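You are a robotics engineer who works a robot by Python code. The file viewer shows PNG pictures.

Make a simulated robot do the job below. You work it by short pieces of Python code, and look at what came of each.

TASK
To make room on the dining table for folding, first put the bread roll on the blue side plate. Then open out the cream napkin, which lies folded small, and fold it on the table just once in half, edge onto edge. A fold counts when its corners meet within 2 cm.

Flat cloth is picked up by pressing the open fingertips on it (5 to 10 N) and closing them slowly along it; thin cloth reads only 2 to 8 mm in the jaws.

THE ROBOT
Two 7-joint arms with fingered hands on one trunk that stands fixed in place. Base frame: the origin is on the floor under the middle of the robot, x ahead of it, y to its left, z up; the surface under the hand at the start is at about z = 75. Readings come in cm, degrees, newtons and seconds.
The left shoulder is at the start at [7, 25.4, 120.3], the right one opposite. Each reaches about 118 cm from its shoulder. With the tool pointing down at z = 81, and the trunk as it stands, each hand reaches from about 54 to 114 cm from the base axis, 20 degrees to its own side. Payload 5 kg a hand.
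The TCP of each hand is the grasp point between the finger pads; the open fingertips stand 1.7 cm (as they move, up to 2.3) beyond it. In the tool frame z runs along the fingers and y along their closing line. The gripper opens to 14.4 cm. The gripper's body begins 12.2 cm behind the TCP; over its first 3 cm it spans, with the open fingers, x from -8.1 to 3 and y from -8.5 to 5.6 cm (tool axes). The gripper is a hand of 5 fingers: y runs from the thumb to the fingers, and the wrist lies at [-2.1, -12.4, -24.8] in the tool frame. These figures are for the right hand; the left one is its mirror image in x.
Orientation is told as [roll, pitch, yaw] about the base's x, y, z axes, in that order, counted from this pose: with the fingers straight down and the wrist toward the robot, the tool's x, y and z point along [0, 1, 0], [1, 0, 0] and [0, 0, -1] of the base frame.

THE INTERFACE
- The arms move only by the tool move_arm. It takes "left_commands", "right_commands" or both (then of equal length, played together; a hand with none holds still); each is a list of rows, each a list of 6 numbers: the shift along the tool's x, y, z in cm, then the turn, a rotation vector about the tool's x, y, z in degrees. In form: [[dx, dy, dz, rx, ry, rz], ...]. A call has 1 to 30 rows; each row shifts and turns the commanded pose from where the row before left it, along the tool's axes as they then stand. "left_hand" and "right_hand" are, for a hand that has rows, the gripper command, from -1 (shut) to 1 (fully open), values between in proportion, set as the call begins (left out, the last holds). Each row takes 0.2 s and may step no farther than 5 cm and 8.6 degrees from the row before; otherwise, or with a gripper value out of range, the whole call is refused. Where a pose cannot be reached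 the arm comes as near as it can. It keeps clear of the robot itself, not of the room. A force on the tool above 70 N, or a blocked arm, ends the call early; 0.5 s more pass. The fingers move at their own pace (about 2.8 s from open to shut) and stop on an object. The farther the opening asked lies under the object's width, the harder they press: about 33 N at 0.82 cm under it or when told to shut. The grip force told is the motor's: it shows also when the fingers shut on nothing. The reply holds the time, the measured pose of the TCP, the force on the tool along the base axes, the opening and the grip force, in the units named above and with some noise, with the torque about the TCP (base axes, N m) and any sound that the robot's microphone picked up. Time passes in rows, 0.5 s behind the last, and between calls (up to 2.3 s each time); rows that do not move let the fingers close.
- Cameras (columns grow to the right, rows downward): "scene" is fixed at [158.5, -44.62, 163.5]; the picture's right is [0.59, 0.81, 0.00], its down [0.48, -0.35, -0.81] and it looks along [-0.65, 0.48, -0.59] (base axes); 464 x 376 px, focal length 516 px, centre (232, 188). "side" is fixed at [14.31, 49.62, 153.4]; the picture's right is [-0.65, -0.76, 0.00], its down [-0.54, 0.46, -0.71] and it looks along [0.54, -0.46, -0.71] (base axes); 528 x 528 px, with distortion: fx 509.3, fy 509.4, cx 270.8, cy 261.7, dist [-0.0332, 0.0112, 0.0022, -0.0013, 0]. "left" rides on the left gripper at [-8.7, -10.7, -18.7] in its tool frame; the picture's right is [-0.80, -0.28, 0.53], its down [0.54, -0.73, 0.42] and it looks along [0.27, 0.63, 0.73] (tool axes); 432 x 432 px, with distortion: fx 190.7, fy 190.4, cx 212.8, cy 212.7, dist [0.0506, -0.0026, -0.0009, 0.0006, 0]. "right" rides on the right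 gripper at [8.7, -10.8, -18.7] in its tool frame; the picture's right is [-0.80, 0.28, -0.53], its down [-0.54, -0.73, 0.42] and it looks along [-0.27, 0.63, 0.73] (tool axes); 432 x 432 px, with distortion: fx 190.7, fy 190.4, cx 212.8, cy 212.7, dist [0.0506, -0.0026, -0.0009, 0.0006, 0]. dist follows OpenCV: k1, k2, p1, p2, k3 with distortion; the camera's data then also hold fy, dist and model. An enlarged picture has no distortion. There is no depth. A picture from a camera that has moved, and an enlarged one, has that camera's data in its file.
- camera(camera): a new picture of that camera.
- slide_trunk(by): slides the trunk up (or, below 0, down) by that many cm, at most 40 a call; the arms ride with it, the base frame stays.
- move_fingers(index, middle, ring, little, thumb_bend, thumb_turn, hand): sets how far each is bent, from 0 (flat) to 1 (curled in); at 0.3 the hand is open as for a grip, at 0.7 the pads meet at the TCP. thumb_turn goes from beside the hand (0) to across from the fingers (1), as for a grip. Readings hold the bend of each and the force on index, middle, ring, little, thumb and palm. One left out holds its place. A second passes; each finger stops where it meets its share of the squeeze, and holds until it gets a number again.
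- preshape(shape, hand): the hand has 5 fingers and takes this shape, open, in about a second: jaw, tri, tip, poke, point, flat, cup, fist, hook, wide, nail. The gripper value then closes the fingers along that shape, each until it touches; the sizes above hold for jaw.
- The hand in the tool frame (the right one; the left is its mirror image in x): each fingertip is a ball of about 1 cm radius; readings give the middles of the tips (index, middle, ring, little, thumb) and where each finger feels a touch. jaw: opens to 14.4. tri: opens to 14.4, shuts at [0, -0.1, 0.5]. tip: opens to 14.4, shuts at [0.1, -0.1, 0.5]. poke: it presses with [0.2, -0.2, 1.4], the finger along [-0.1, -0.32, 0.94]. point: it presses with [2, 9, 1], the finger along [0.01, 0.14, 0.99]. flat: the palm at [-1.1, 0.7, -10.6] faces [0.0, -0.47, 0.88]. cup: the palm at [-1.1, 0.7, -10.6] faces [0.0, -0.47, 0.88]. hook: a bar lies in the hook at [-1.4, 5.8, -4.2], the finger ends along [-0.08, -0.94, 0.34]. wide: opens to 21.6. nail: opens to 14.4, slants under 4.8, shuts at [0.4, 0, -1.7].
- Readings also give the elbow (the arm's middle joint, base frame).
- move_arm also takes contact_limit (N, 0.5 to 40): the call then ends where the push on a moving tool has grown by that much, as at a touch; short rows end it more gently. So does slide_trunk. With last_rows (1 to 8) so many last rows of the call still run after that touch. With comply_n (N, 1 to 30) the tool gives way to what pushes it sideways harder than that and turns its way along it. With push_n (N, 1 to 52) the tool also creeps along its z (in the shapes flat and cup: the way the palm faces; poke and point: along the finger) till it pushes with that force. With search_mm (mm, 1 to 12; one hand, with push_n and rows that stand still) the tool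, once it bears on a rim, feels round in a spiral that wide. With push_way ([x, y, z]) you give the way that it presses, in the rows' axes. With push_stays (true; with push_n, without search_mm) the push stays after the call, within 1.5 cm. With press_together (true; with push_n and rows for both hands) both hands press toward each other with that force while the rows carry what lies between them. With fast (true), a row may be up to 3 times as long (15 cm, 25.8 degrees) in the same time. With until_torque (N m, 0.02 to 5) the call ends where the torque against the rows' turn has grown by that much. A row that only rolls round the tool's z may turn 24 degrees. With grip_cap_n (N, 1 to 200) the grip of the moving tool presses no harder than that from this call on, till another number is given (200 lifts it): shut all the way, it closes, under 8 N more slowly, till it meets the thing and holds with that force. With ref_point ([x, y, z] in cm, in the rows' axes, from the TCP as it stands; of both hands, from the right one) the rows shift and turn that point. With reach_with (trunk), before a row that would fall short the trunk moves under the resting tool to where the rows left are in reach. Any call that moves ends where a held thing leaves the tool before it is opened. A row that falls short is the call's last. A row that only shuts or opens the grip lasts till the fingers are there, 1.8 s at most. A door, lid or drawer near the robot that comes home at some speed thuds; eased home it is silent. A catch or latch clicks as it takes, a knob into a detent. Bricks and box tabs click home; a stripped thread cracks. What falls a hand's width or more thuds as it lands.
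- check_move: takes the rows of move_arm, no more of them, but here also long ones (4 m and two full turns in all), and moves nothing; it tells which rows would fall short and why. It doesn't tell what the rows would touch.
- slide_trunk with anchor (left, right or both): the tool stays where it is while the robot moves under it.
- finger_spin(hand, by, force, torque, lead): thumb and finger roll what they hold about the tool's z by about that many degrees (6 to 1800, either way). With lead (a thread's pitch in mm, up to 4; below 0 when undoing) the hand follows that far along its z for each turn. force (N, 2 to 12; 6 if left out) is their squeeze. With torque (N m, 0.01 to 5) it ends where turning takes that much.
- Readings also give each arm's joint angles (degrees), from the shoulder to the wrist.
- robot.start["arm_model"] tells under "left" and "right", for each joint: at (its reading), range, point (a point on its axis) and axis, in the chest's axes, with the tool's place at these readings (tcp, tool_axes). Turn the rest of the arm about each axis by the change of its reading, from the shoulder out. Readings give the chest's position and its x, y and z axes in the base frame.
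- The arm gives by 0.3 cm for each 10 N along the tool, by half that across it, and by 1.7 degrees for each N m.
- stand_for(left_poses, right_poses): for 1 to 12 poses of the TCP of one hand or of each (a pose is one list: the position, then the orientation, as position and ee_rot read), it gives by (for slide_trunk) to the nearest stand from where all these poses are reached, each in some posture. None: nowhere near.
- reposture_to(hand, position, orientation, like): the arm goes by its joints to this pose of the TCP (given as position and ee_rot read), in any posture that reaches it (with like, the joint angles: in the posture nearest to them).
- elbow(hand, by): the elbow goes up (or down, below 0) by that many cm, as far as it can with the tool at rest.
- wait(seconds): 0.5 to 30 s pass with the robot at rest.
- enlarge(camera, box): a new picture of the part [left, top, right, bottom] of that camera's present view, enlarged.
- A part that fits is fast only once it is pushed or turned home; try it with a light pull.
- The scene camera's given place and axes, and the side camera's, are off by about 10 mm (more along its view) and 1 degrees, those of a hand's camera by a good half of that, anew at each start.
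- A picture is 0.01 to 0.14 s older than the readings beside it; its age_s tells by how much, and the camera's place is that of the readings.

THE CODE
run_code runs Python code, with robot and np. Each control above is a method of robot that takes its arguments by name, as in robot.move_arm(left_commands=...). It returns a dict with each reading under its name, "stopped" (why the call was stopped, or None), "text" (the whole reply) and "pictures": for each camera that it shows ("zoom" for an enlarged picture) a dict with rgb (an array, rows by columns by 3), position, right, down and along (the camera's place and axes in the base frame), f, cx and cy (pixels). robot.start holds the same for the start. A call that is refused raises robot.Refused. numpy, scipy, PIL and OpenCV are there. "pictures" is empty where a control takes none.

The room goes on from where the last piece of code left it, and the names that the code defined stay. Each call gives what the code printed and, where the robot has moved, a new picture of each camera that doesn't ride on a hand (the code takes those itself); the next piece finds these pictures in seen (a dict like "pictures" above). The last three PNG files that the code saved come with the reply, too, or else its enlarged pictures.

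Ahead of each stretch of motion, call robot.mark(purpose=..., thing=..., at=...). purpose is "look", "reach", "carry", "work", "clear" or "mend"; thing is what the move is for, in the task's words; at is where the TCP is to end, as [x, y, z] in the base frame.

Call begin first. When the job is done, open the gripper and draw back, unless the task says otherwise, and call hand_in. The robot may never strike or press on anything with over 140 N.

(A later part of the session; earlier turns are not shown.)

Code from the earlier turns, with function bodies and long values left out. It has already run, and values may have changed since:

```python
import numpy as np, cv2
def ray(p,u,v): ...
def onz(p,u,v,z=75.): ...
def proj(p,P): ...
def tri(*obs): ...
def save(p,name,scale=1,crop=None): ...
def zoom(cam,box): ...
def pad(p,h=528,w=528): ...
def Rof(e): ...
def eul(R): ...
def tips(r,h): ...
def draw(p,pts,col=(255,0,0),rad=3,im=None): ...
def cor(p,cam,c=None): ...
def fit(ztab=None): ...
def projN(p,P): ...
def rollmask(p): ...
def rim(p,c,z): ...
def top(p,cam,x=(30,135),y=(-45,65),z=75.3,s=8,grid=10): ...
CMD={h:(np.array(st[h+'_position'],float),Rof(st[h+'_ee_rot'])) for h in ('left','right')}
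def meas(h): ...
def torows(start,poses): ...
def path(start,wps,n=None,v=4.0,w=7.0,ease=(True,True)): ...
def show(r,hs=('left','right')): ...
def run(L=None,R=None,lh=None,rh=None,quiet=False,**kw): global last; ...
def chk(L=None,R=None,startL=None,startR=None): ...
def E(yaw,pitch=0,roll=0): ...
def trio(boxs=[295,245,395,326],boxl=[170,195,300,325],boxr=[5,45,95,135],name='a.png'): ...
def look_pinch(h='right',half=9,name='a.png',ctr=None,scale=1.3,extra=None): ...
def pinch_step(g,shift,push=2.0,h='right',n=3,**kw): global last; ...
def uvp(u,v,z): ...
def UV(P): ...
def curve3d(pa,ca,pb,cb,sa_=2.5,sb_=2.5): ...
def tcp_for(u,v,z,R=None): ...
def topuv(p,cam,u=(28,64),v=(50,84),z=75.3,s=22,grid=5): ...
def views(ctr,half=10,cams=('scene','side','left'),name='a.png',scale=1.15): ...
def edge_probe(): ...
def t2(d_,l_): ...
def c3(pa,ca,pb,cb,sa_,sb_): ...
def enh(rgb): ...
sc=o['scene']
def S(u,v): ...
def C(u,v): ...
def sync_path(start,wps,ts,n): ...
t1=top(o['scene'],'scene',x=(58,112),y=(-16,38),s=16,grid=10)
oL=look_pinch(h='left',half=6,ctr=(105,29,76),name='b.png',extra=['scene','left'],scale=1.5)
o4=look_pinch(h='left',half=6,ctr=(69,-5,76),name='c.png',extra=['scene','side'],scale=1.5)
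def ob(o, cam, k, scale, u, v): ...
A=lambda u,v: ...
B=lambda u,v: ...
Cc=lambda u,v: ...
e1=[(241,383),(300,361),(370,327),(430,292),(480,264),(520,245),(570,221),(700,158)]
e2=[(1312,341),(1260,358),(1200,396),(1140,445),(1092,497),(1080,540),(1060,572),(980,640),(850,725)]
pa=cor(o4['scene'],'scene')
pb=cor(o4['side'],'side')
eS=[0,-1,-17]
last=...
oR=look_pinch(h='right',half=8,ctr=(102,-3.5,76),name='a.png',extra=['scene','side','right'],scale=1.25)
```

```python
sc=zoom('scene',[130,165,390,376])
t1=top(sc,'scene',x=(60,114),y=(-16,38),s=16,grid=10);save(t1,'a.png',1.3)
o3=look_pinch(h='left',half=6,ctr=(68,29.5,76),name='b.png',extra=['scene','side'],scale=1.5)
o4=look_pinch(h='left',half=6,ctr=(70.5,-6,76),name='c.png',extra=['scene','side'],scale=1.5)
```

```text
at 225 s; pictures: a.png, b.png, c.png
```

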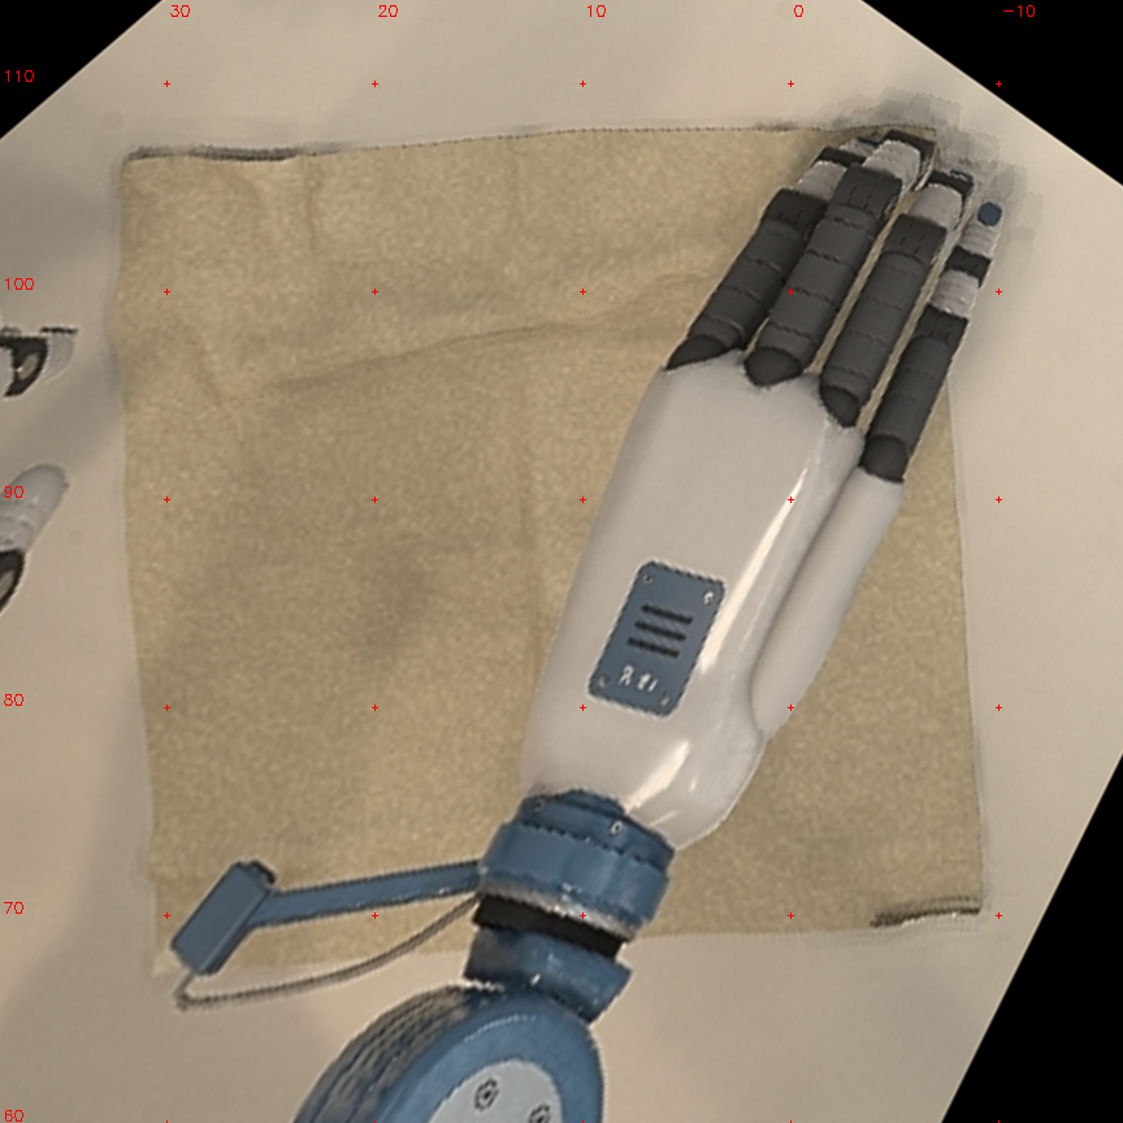

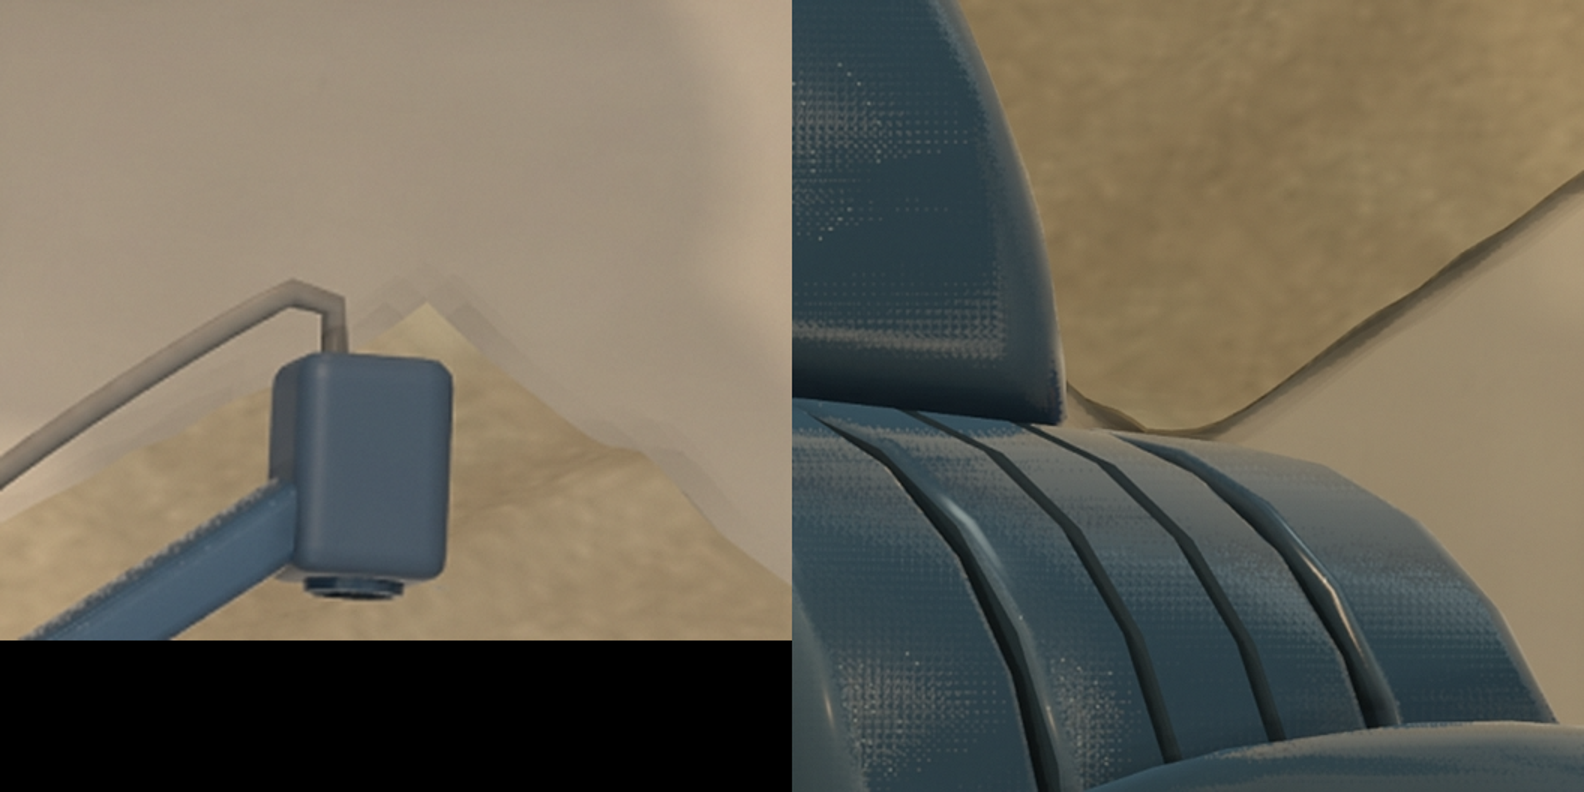

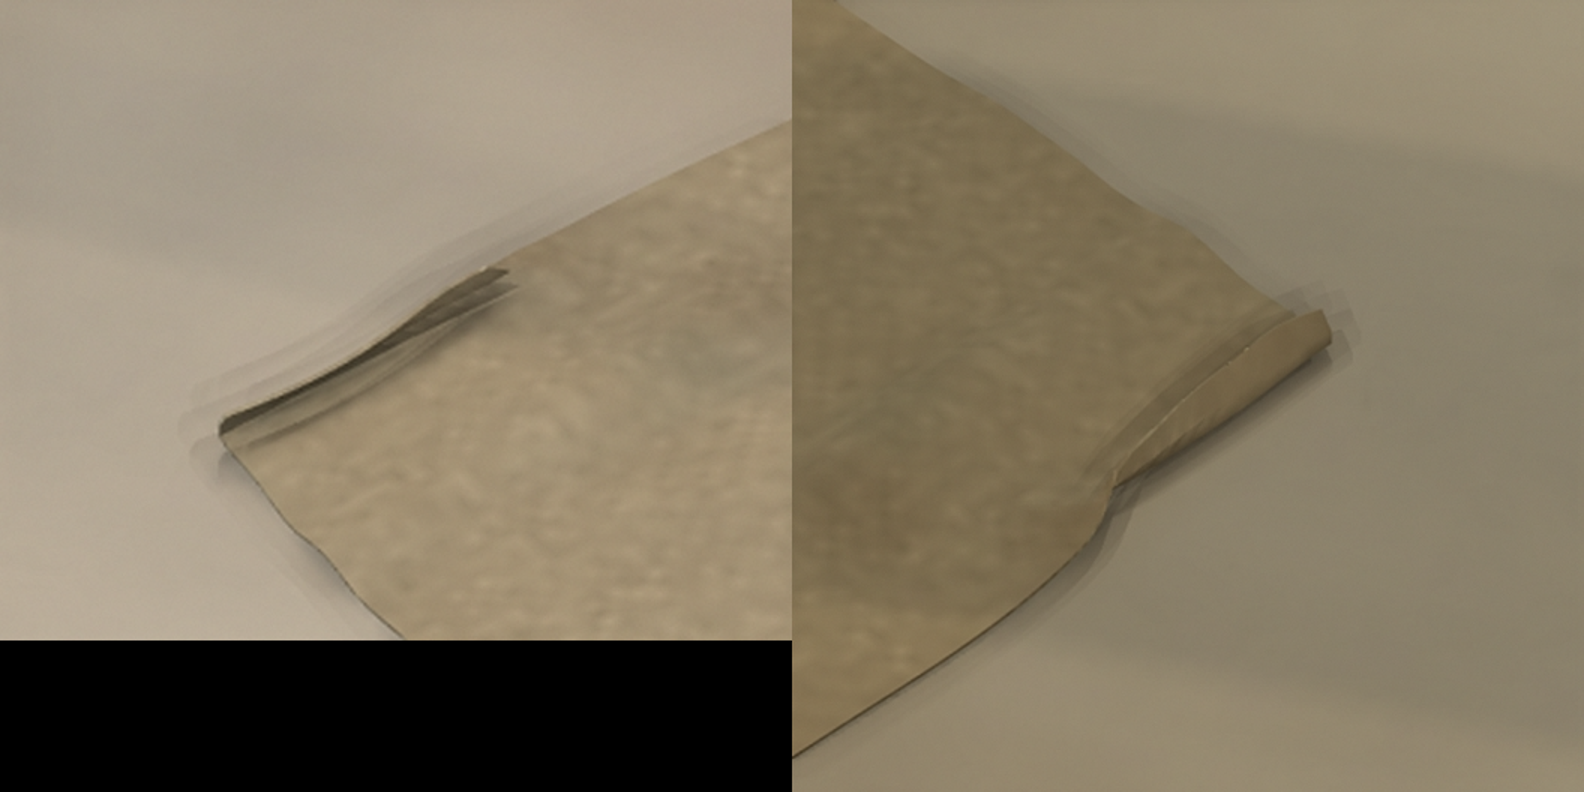

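```python
eP=[0,-1,3.4]
CMD['left']=meas('left');CMD['right']=meas('right')
c=CMD['right']
Ra=path(c,[(c[0]+np.array([0,0,2.0]),None)],n=2,ease=(False,False))
La=[CMD['left']]*2
Rb=path(Ra[-1],[((95,-3.5,83),[0,-2,-12]),((78,-5.3,84),[0,-1,0]),((70.4,-5.9,80.5),eP)],n=13,ease=(False,True))
Lb=path(CMD['left'],[((80,27.2,85),[0,-2,2]),((68.7,27.3,80.5),eP)],n=13)
res=robot.check_move(left_commands=torows(CMD['left'],La+Lb),right_commands=torows(c,Ra+Rb))['text'];print(res[:300])
if res.startswith('every row'):
    robot.mark(purpose="reach",thing="napkin's near corners",at=[70.4,-5.9,80.5])
    run(R=Ra,quiet=True)
    run(L=Lb,R=Rb,lh=-0.6,rh=-0.6)
    for h in ('left','right'): print(np.round(tips(last,h),2))
    o3=look_pinch(h='left',half=6,ctr=(68,28,76),name='b.png',extra=['scene','side','left'],scale=1.25)
    o4=look_pinch(h='right',half=6,ctr=(70.5,-6,76),name='c.png',extra=['scene','side','right'],scale=1.25)
    sc=zoom('scene',[130,165,390,376])
    t1=top(sc,'scene',x=(60,114),y=(-16,38),s=16,grid=10);save(t1,'a.png',1.3)
```

```text
every row is in reach
left fingertips at the last pose, as now bent (base frame): [[71.8, 26.6, 79.8], [71.5, 29.1, 79.8], [71.5, 31.4, 80.3], [71.6, 33.5, 82.1], [65.6, 27.1, 79.9]]
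right fingertips at the last pose, as now bent (base frame): [[75.8, -4.7, 79.7], [76.4, -7.1, 79.8], [76.1, -9.5, 80
t 229.2 stopped None
  left [68.68, 27.28, 80.38] [0.0, -0.8, 3.5] F [-0.3, 0.1, 0.3] open 2.98 grip 0.1 ff [0.0, 0.0, 0.0, 0.0, 0.0, 0.1]
  right [70.16, -5.9, 80.66] [-0.2, -0.7, 3.1] F [-0.6, -0.6, 0.7] open 2.9 grip 0.0 ff [0.0, 0.1, 0.1, 0.0, 0.1, 0.0]
  > left joints allow a turn about the tool's z of: [230.0, -40.0]
  > right joints allow a turn about the tool's z of: [40.0, -230.0]
[[71.23 26.55 79.75]
 [70.96 29.01 79.79]
 [70.91 31.36 80.31]
 [71.27 33.4  82.03]
 [66.09 27.16 79.98]]
[[ 72.54  -4.87  80.07]
 [ 72.75  -7.18  80.23]
 [ 72.8   -9.67  80.65]
 [ 73.32 -11.89  82.44]
 [ 67.59  -5.98  80.13]]
at 229 s; pictures: scene, side, b.png, c.png, a.png
```

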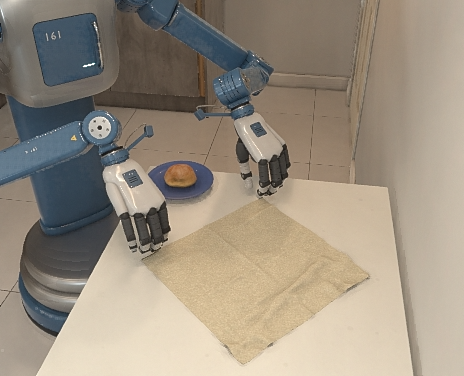

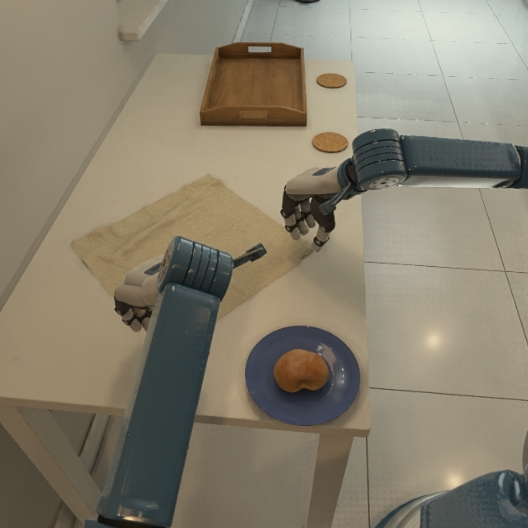

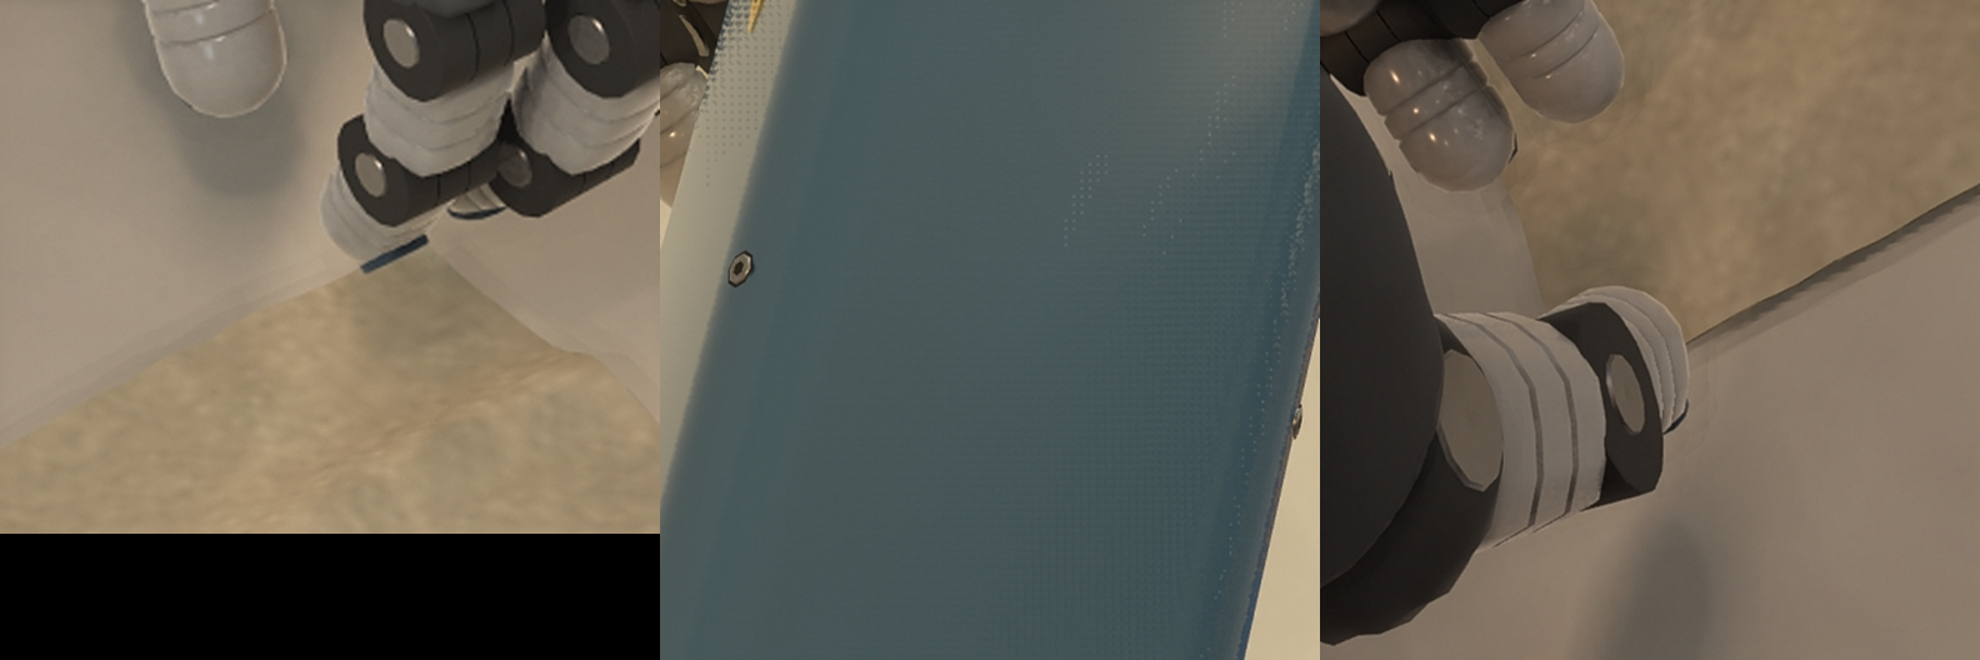

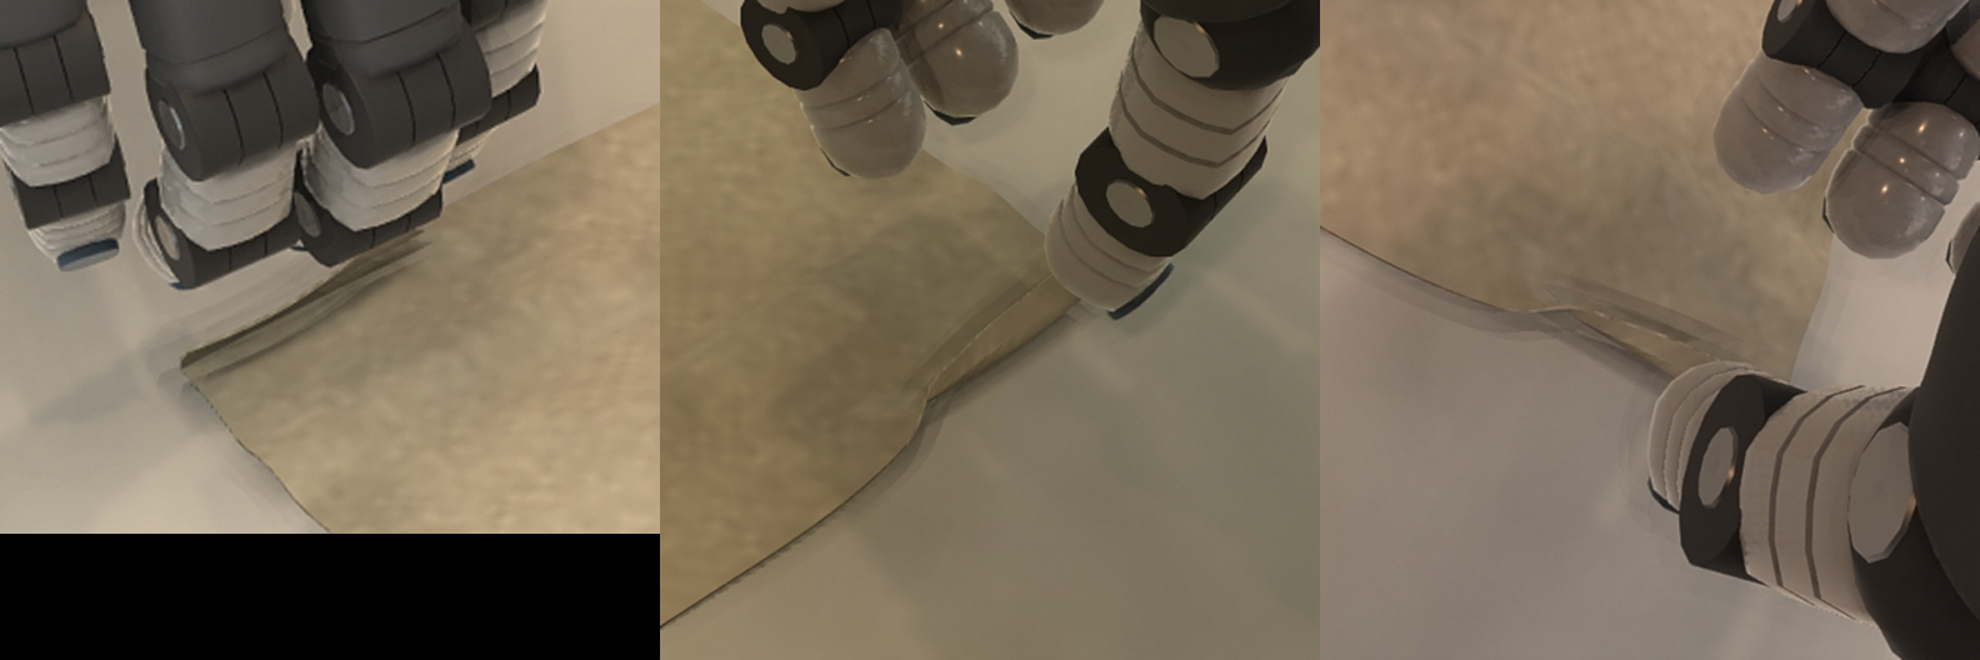

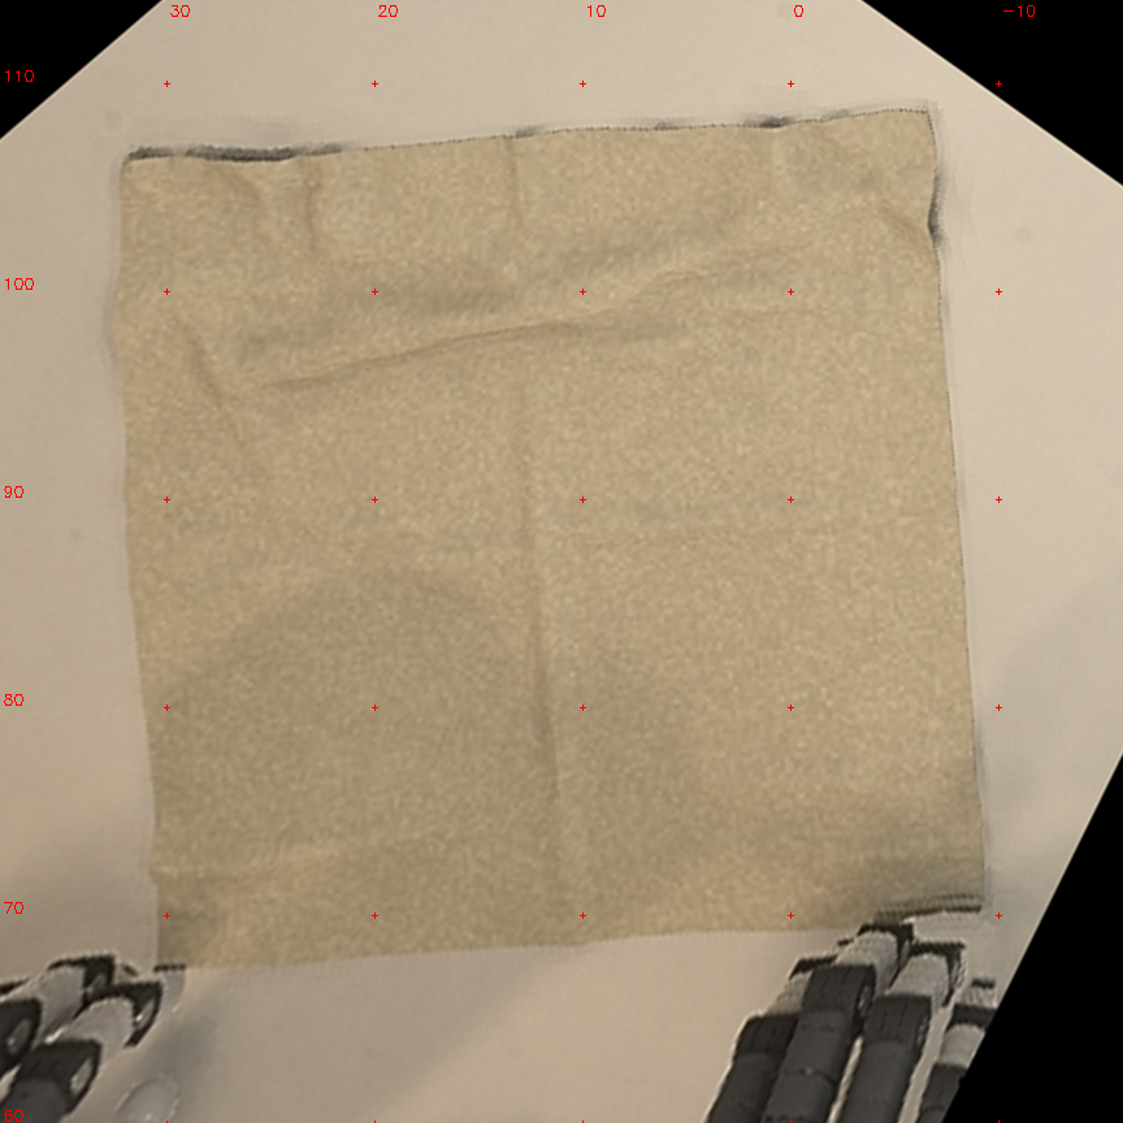

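```python
def curv(oa,cama,ka,ea,ob_,camb,kb,eb,scale):
    pa=cor(oa[cama],cama);pb=cor(ob_[camb],camb);Wa=oa[cama]['rgb'].shape[1];Wb=ob_[camb]['rgb'].shape[1]
    return np.round(c3(pa,[(u-ka*528*scale,v) for u,v in ea],pb,[(u-kb*528*scale,v) for u,v in eb],528*scale/Wa,528*scale/Wb),2)
el=[(1695,340),(1750,313),(1800,283),(1850,254),(1900,228),(1975,186)]
es=[(428,243),(360,270),(290,298),(240,320),(150,367),(70,410),(0,443)]
print(curv(o3,'left',2,el,o3,'scene',0,es,1.25))
print([np.round(onz(*ob(o3,'left',2,1.25,u,v),75.5),2) for u,v in el])
print([np.round(onz(*ob(o3,'scene',0,1.25,u,v),75.5),2) for u,v in es])
print('L4 tip',tri(ob(o4,'scene',0,1.25,184,356),ob(o4,'side',1,1.25,1090,260)))
er=[(1330,232),(1430,283),(1520,310),(1575,310),(1640,327),(1700,355)]
ed=[(665,625),(780,540),(860,487),(915,440),(928,395),(960,345),(1000,308),(1045,275)]
print(curv(o4,'right',2,er,o4,'side',1,ed,1.25))
print('hem base',[np.round(onz(*ob(o4,'side',1,1.25,u,v),75.3),2) for u,v in [(935,400),(1000,362),(1070,312)]])
```

```text
[[67.77 27.43 75.49  0.01]
 [67.79 26.27 75.52  0.  ]
 [67.9  25.19 75.55  0.01]
 [67.99 24.15 75.56  0.02]
 [68.06 23.19 75.54  0.01]
 [68.19 21.74 75.55  0.02]]
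[array([67.77, 27.43, 75.5 ]), array([67.8 , 26.27, 75.5 ]), array([67.92, 25.21, 75.5 ]), array([68.02, 24.18, 75.5 ]), array([68.07, 23.19, 75.5 ]), array([68.19, 21.72, 75.5 ])]
[array([67.92, 30.38, 75.5 ]), array([67.85, 28.85, 75.5 ]), array([67.78, 27.29, 75.5 ]), array([67.78, 26.15, 75.5 ]), array([67.95, 23.99, 75.5 ]), array([68.13, 22.08, 75.5 ]), array([68.18, 20.5 , 75.5 ])]
L4 tip (array([70.82, -9.05, 75.65]), [0.19, 0.19])
[[68.96 -0.17 75.98  0.01]
 [69.12 -2.06 75.98  0.  ]
 [68.01 -2.78 79.46  0.  ]
 [69.46 -4.16 77.39  0.01]
 [70.05 -5.51 76.91  0.  ]
 [70.3  -6.82 76.75  0.  ]]
hem base [array([70.27, -4.43, 75.3 ]), array([70.23, -6.01, 75.3 ]), array([70.37, -7.89, 75.3 ])]
at 229 s; pictures: none, as the robot has not moved
```

```python
CMD['left']=meas('left');CMD['right']=meas('right')
robot.mark(purpose="reach",thing="napkin's near corners",at=[70.15,-5.9,76.7])
run(L=path(CMD['left'],[((69.0,27.2,77.1),[0,-1.5,3.4])],n=5),R=path(CMD['right'],[((70.15,-5.9,77.0),[0,-1,3.4])],n=5))
Z=[0,0,0,0,0,0]
last=robot.move_arm(left_commands=[Z]*4,right_commands=[Z]*4,push_n=3);show(last)
for h in ('left','right'): print(np.round(tips(last,h),2))
o3=look_pinch(h='left',half=5,ctr=(68.5,27.5,76),name='b.png',extra=['scene','left'],scale=1.5)
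o4=look_pinch(h='right',half=5,ctr=(70.3,-6,76),name='c.png',extra=['scene','side','right'],scale=1.25)
```

```text
t 230.9 stopped None
  left [69.06, 27.22, 76.84] [0.2, -1.4, 3.5] F [-0.3, -0.3, -0.3] open 2.98 grip 0.1 ff [0.0, 0.0, 0.1, 0.0, 0.1, 0.1]
  right [70.29, -5.86, 77.03] [0.2, -1.0, 3.7] F [0.5, -0.2, -0.7] open 2.9 grip 0.0 ff [0.0, 0.0, 0.1, 0.0, 0.0, 0.1]
  > left joints allow a turn about the tool's z of: [230.0, -50.0]
  > right joints allow a turn about the tool's z of: [100.0, -230.0]
t 232.1 stopped None
  left [69.12, 27.28, 76.73] [0.1, -1.3, 3.5] F [-1.6, 0.3, 4.8] open 2.73 grip 0.0 ff [0.0, 0.0, 0.0, 0.0, 4.7, 0.1]
  right [70.24, -5.93, 76.84] [0.4, -0.7, 3.8] F [0.1, -0.7, 2.7] open 2.88 grip 0.2 ff [0.0, 0.0, 0.1, 0.0, 2.4, 0.0]
  > left joints allow a turn about the tool's z of: [230.0, -50.0]
  > right joints allow a turn about the tool's z of: [100.0, -230.0]
[[71.67 26.56 76.13]
 [71.4  29.01 76.17]
 [71.35 31.36 76.69]
 [71.69 33.4  78.42]
 [66.68 27.06 76.25]]
[[ 72.6   -4.87  76.26]
 [ 72.84  -7.18  76.39]
 [ 72.92  -9.67  76.79]
 [ 73.47 -11.9   78.55]
 [ 67.79  -6.1   76.46]]
at 232 s; pictures: scene, side, b.png, c.png
```

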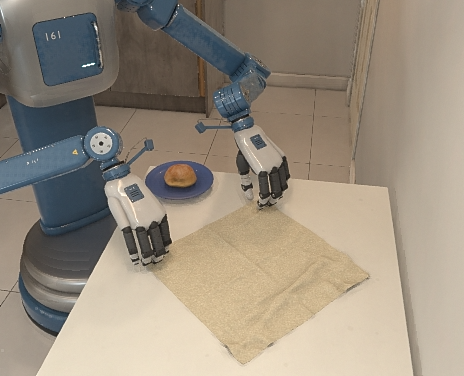

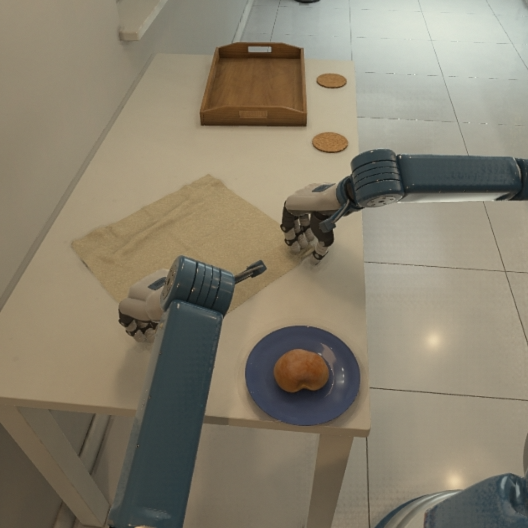

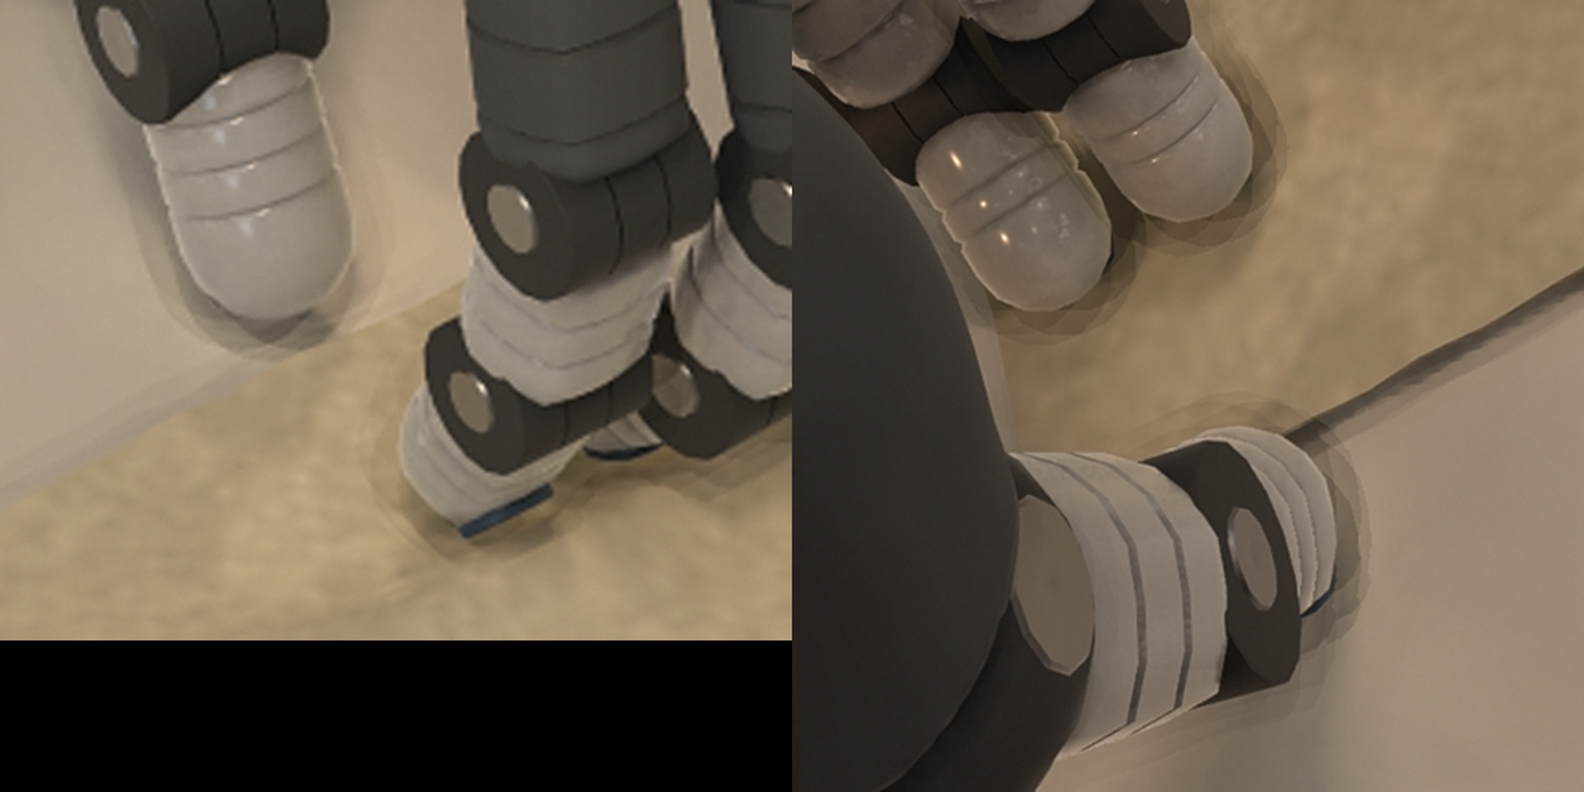

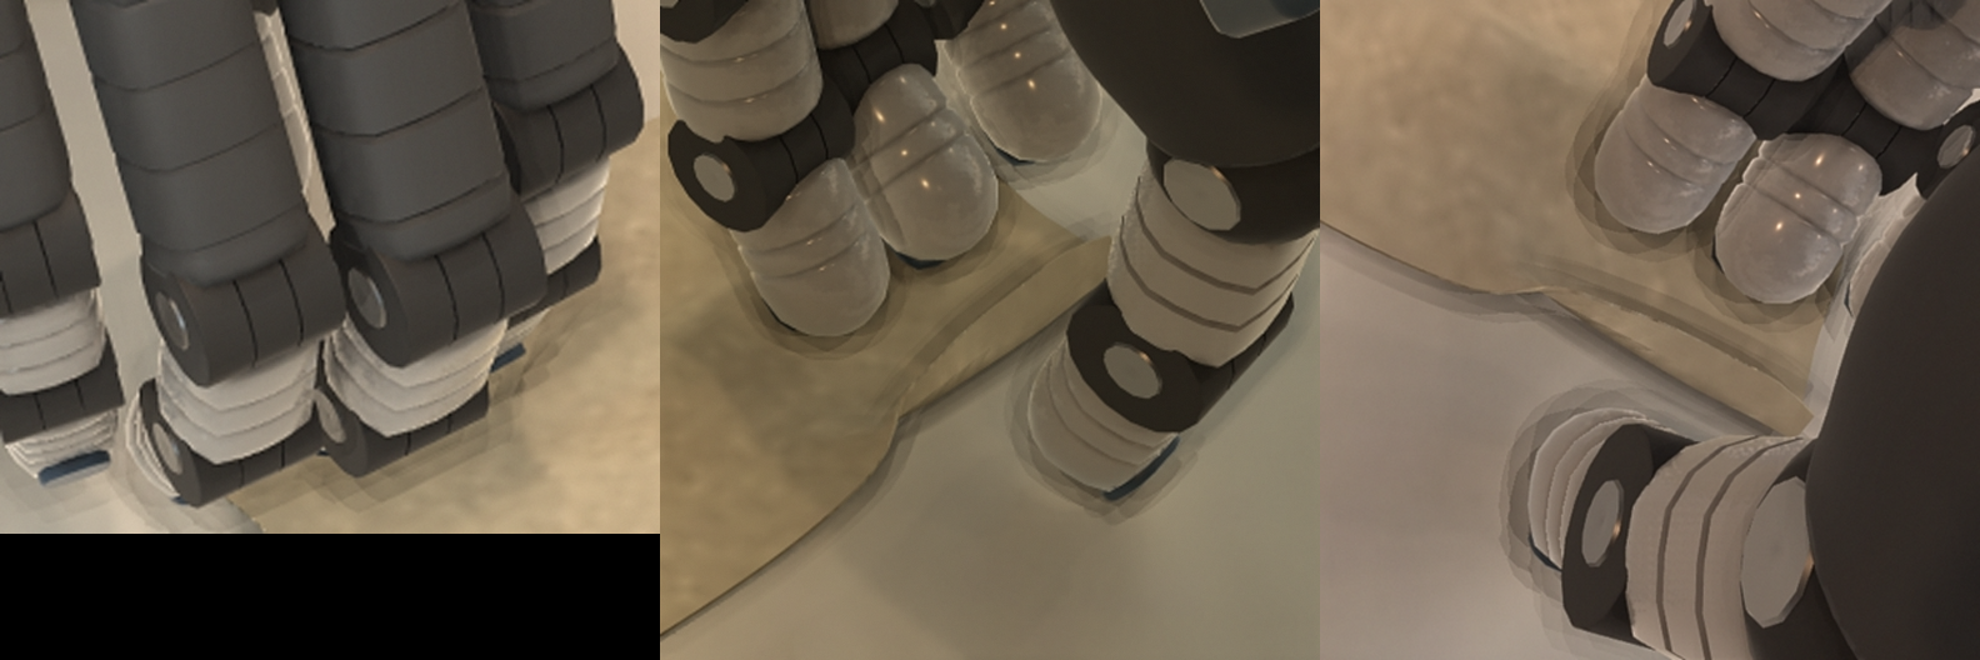

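```python
robot.mark(purpose="reach",thing="napkin's near corners",at=[70.2,-5.9,76.7])
rows=[[0,0,0,0.8,0,0]]*3+[Z]*2
last=robot.move_arm(left_commands=rows,right_commands=rows,push_n=5);show(last)
for h in ('left','right'): print(np.round(tips(last,h),2), last[h+'_mean force'] if h+'_mean force' in last else '')
```

```text
t 233.5 stopped None
  left [69.17, 27.1, 76.87] [0.0, 0.5, 3.4] F [0.7, 0.1, 5.2] open 2.84 grip 0.0 ff [0.3, 0.0, 0.0, 0.1, 0.3, 0.0]
  right [70.35, -6.01, 76.73] [0.4, 1.3, 3.6] F [0.6, -0.3, 4.1] open 3.04 grip 0.1 ff [1.3, 0.1, 0.0, 0.1, 0.0, 0.0]
  > left joints allow a turn about the tool's z of: [220.0, -50.0]
  > right joints allow a turn about the tool's z of: [110.0, -230.0]
[[71.57 26.21 76.26]
 [71.44 28.83 76.23]
 [71.4  31.18 76.75]
 [71.81 33.22 78.45]
 [66.57 26.94 76.53]] [0.54, -0.1, 4.93]
[[ 72.7   -4.95  76.15]
 [ 72.93  -7.27  76.19]
 [ 73.02  -9.76  76.6 ]
 [ 73.62 -11.99  78.34]
 [ 67.78  -6.21  76.4 ]] [0.68, 0.07, 4.26]
at 234 s; pictures: scene, side
```

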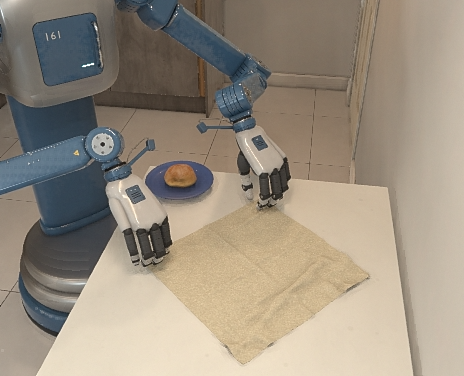

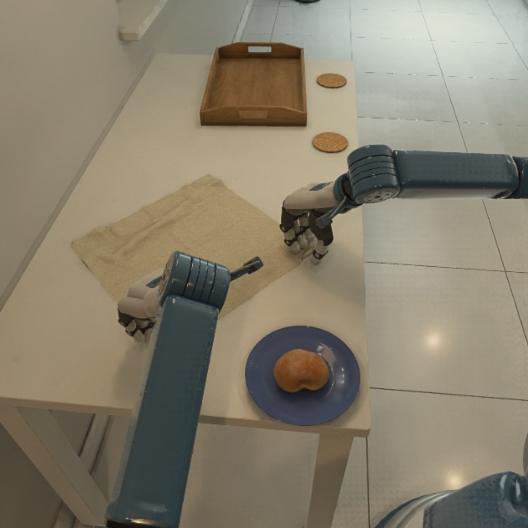

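```python
robot.mark(purpose="reach",thing="napkin's near right corner",at=[71.8,-5.9,76.7])
last=robot.move_arm(left_commands=[[0,0,0,-0.8,0,0],Z,Z],right_commands=[[0,0,0,-1.0,0,0],Z,Z],push_n=6);show(last)
last=robot.move_arm(right_commands=[[0,0.3,0,0,0,0]]*5+[Z]*3,right_hand=-1,push_n=6,grip_cap_n=7.5);show(last)
for h in ('left','right'): print(np.round(tips(last,h),2))
o4=look_pinch(h='right',half=5,ctr=(71.5,-6,76),name='c.png',extra=['scene','side','right'],scale=1.25)
```

```text
t 234.4 stopped None
  left [69.14, 27.11, 76.87] [0.0, -0.1, 3.3] F [0.1, 0.1, 6.8] open 2.84 grip 0.1 ff [0.0, 0.1, 0.0, 0.1, 6.7, 0.1]
  right [70.39, -6.0, 76.72] [0.5, 0.1, 3.4] F [0.6, 0.5, 4.7] open 2.92 grip 0.1 ff [1.8, 0.1, 0.0, 0.0, 0.0, 0.0]
  > left joints allow a turn about the tool's z of: [220.0, -50.0]
  > right joints allow a turn about the tool's z of: [100.0, -230.0]
t 236.5 stopped None
  left [69.14, 27.12, 76.87] [0.1, -0.1, 3.3] F [0.1, 2.2, 7.8] open 2.92 grip 0.0 ff [0.0, 0.0, 0.1, 0.0, 5.3, 0.1]
  right [71.67, -5.73, 76.77] [0.6, 0.9, 3.5] F [-1.1, 0.9, 6.6] open 0.0 grip 7.4 ff [0.1, 0.0, 0.1, 0.0, 0.0, 0.0]
  > right joints allow a turn about the tool's z of: [110.0, -220.0]
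[[71.55 26.23 76.28]
 [71.5  28.83 76.27]
 [71.38 31.2  76.78]
 [71.77 33.23 78.5 ]
 [66.55 26.96 76.51]]
[[ 72.09  -4.77  76.18]
 [ 71.85  -7.33  76.2 ]
 [ 72.26  -9.64  76.74]
 [ 72.56 -11.79  78.4 ]
 [ 70.73  -5.81  76.26]]
at 237 s; pictures: scene, side, c.png
```

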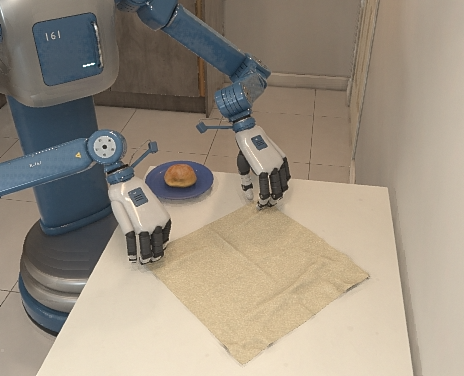

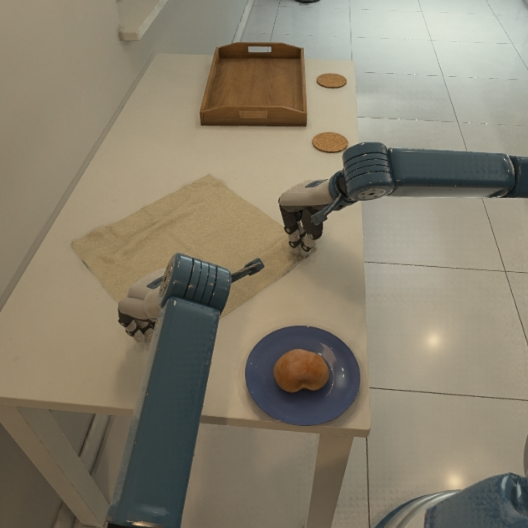

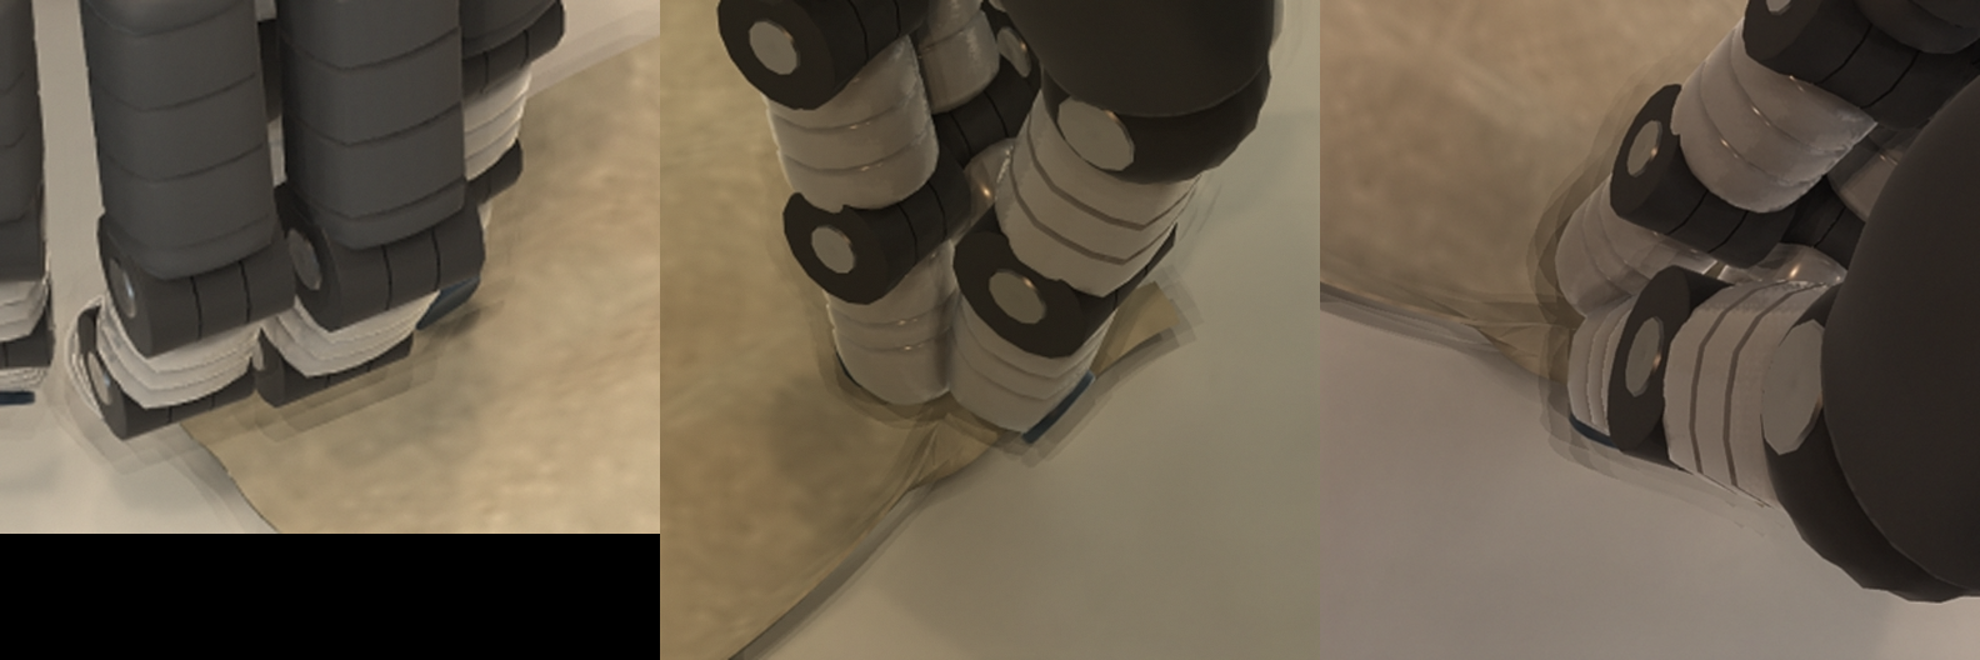

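```python
CMD['right']=meas('right');CMD['left']=meas('left')
robot.mark(purpose="work",thing="napkin's near right corner",at=[71.7,-5.7,78.8])
c=CMD['right']
run(R=path(c,[(c[0]+np.array([0,0,2.2]),None)],n=4))
o4=look_pinch(h='right',half=5,ctr=(71.5,-6,76.5),name='c.png',extra=['scene','side','right'],scale=1.25)
```

```text
t 238.3 stopped None
  right [71.76, -5.82, 78.68] [0.3, 0.5, 3.6] F [0.3, 0.2, 0.0] open 0.0 grip 7.2 ff [0.1, 0.1, 0.0, 0.0, 0.0, 0.1]
  > right joints allow a turn about the tool's z of: [110.0, -220.0]
at 238 s; pictures: scene, side, c.png
```

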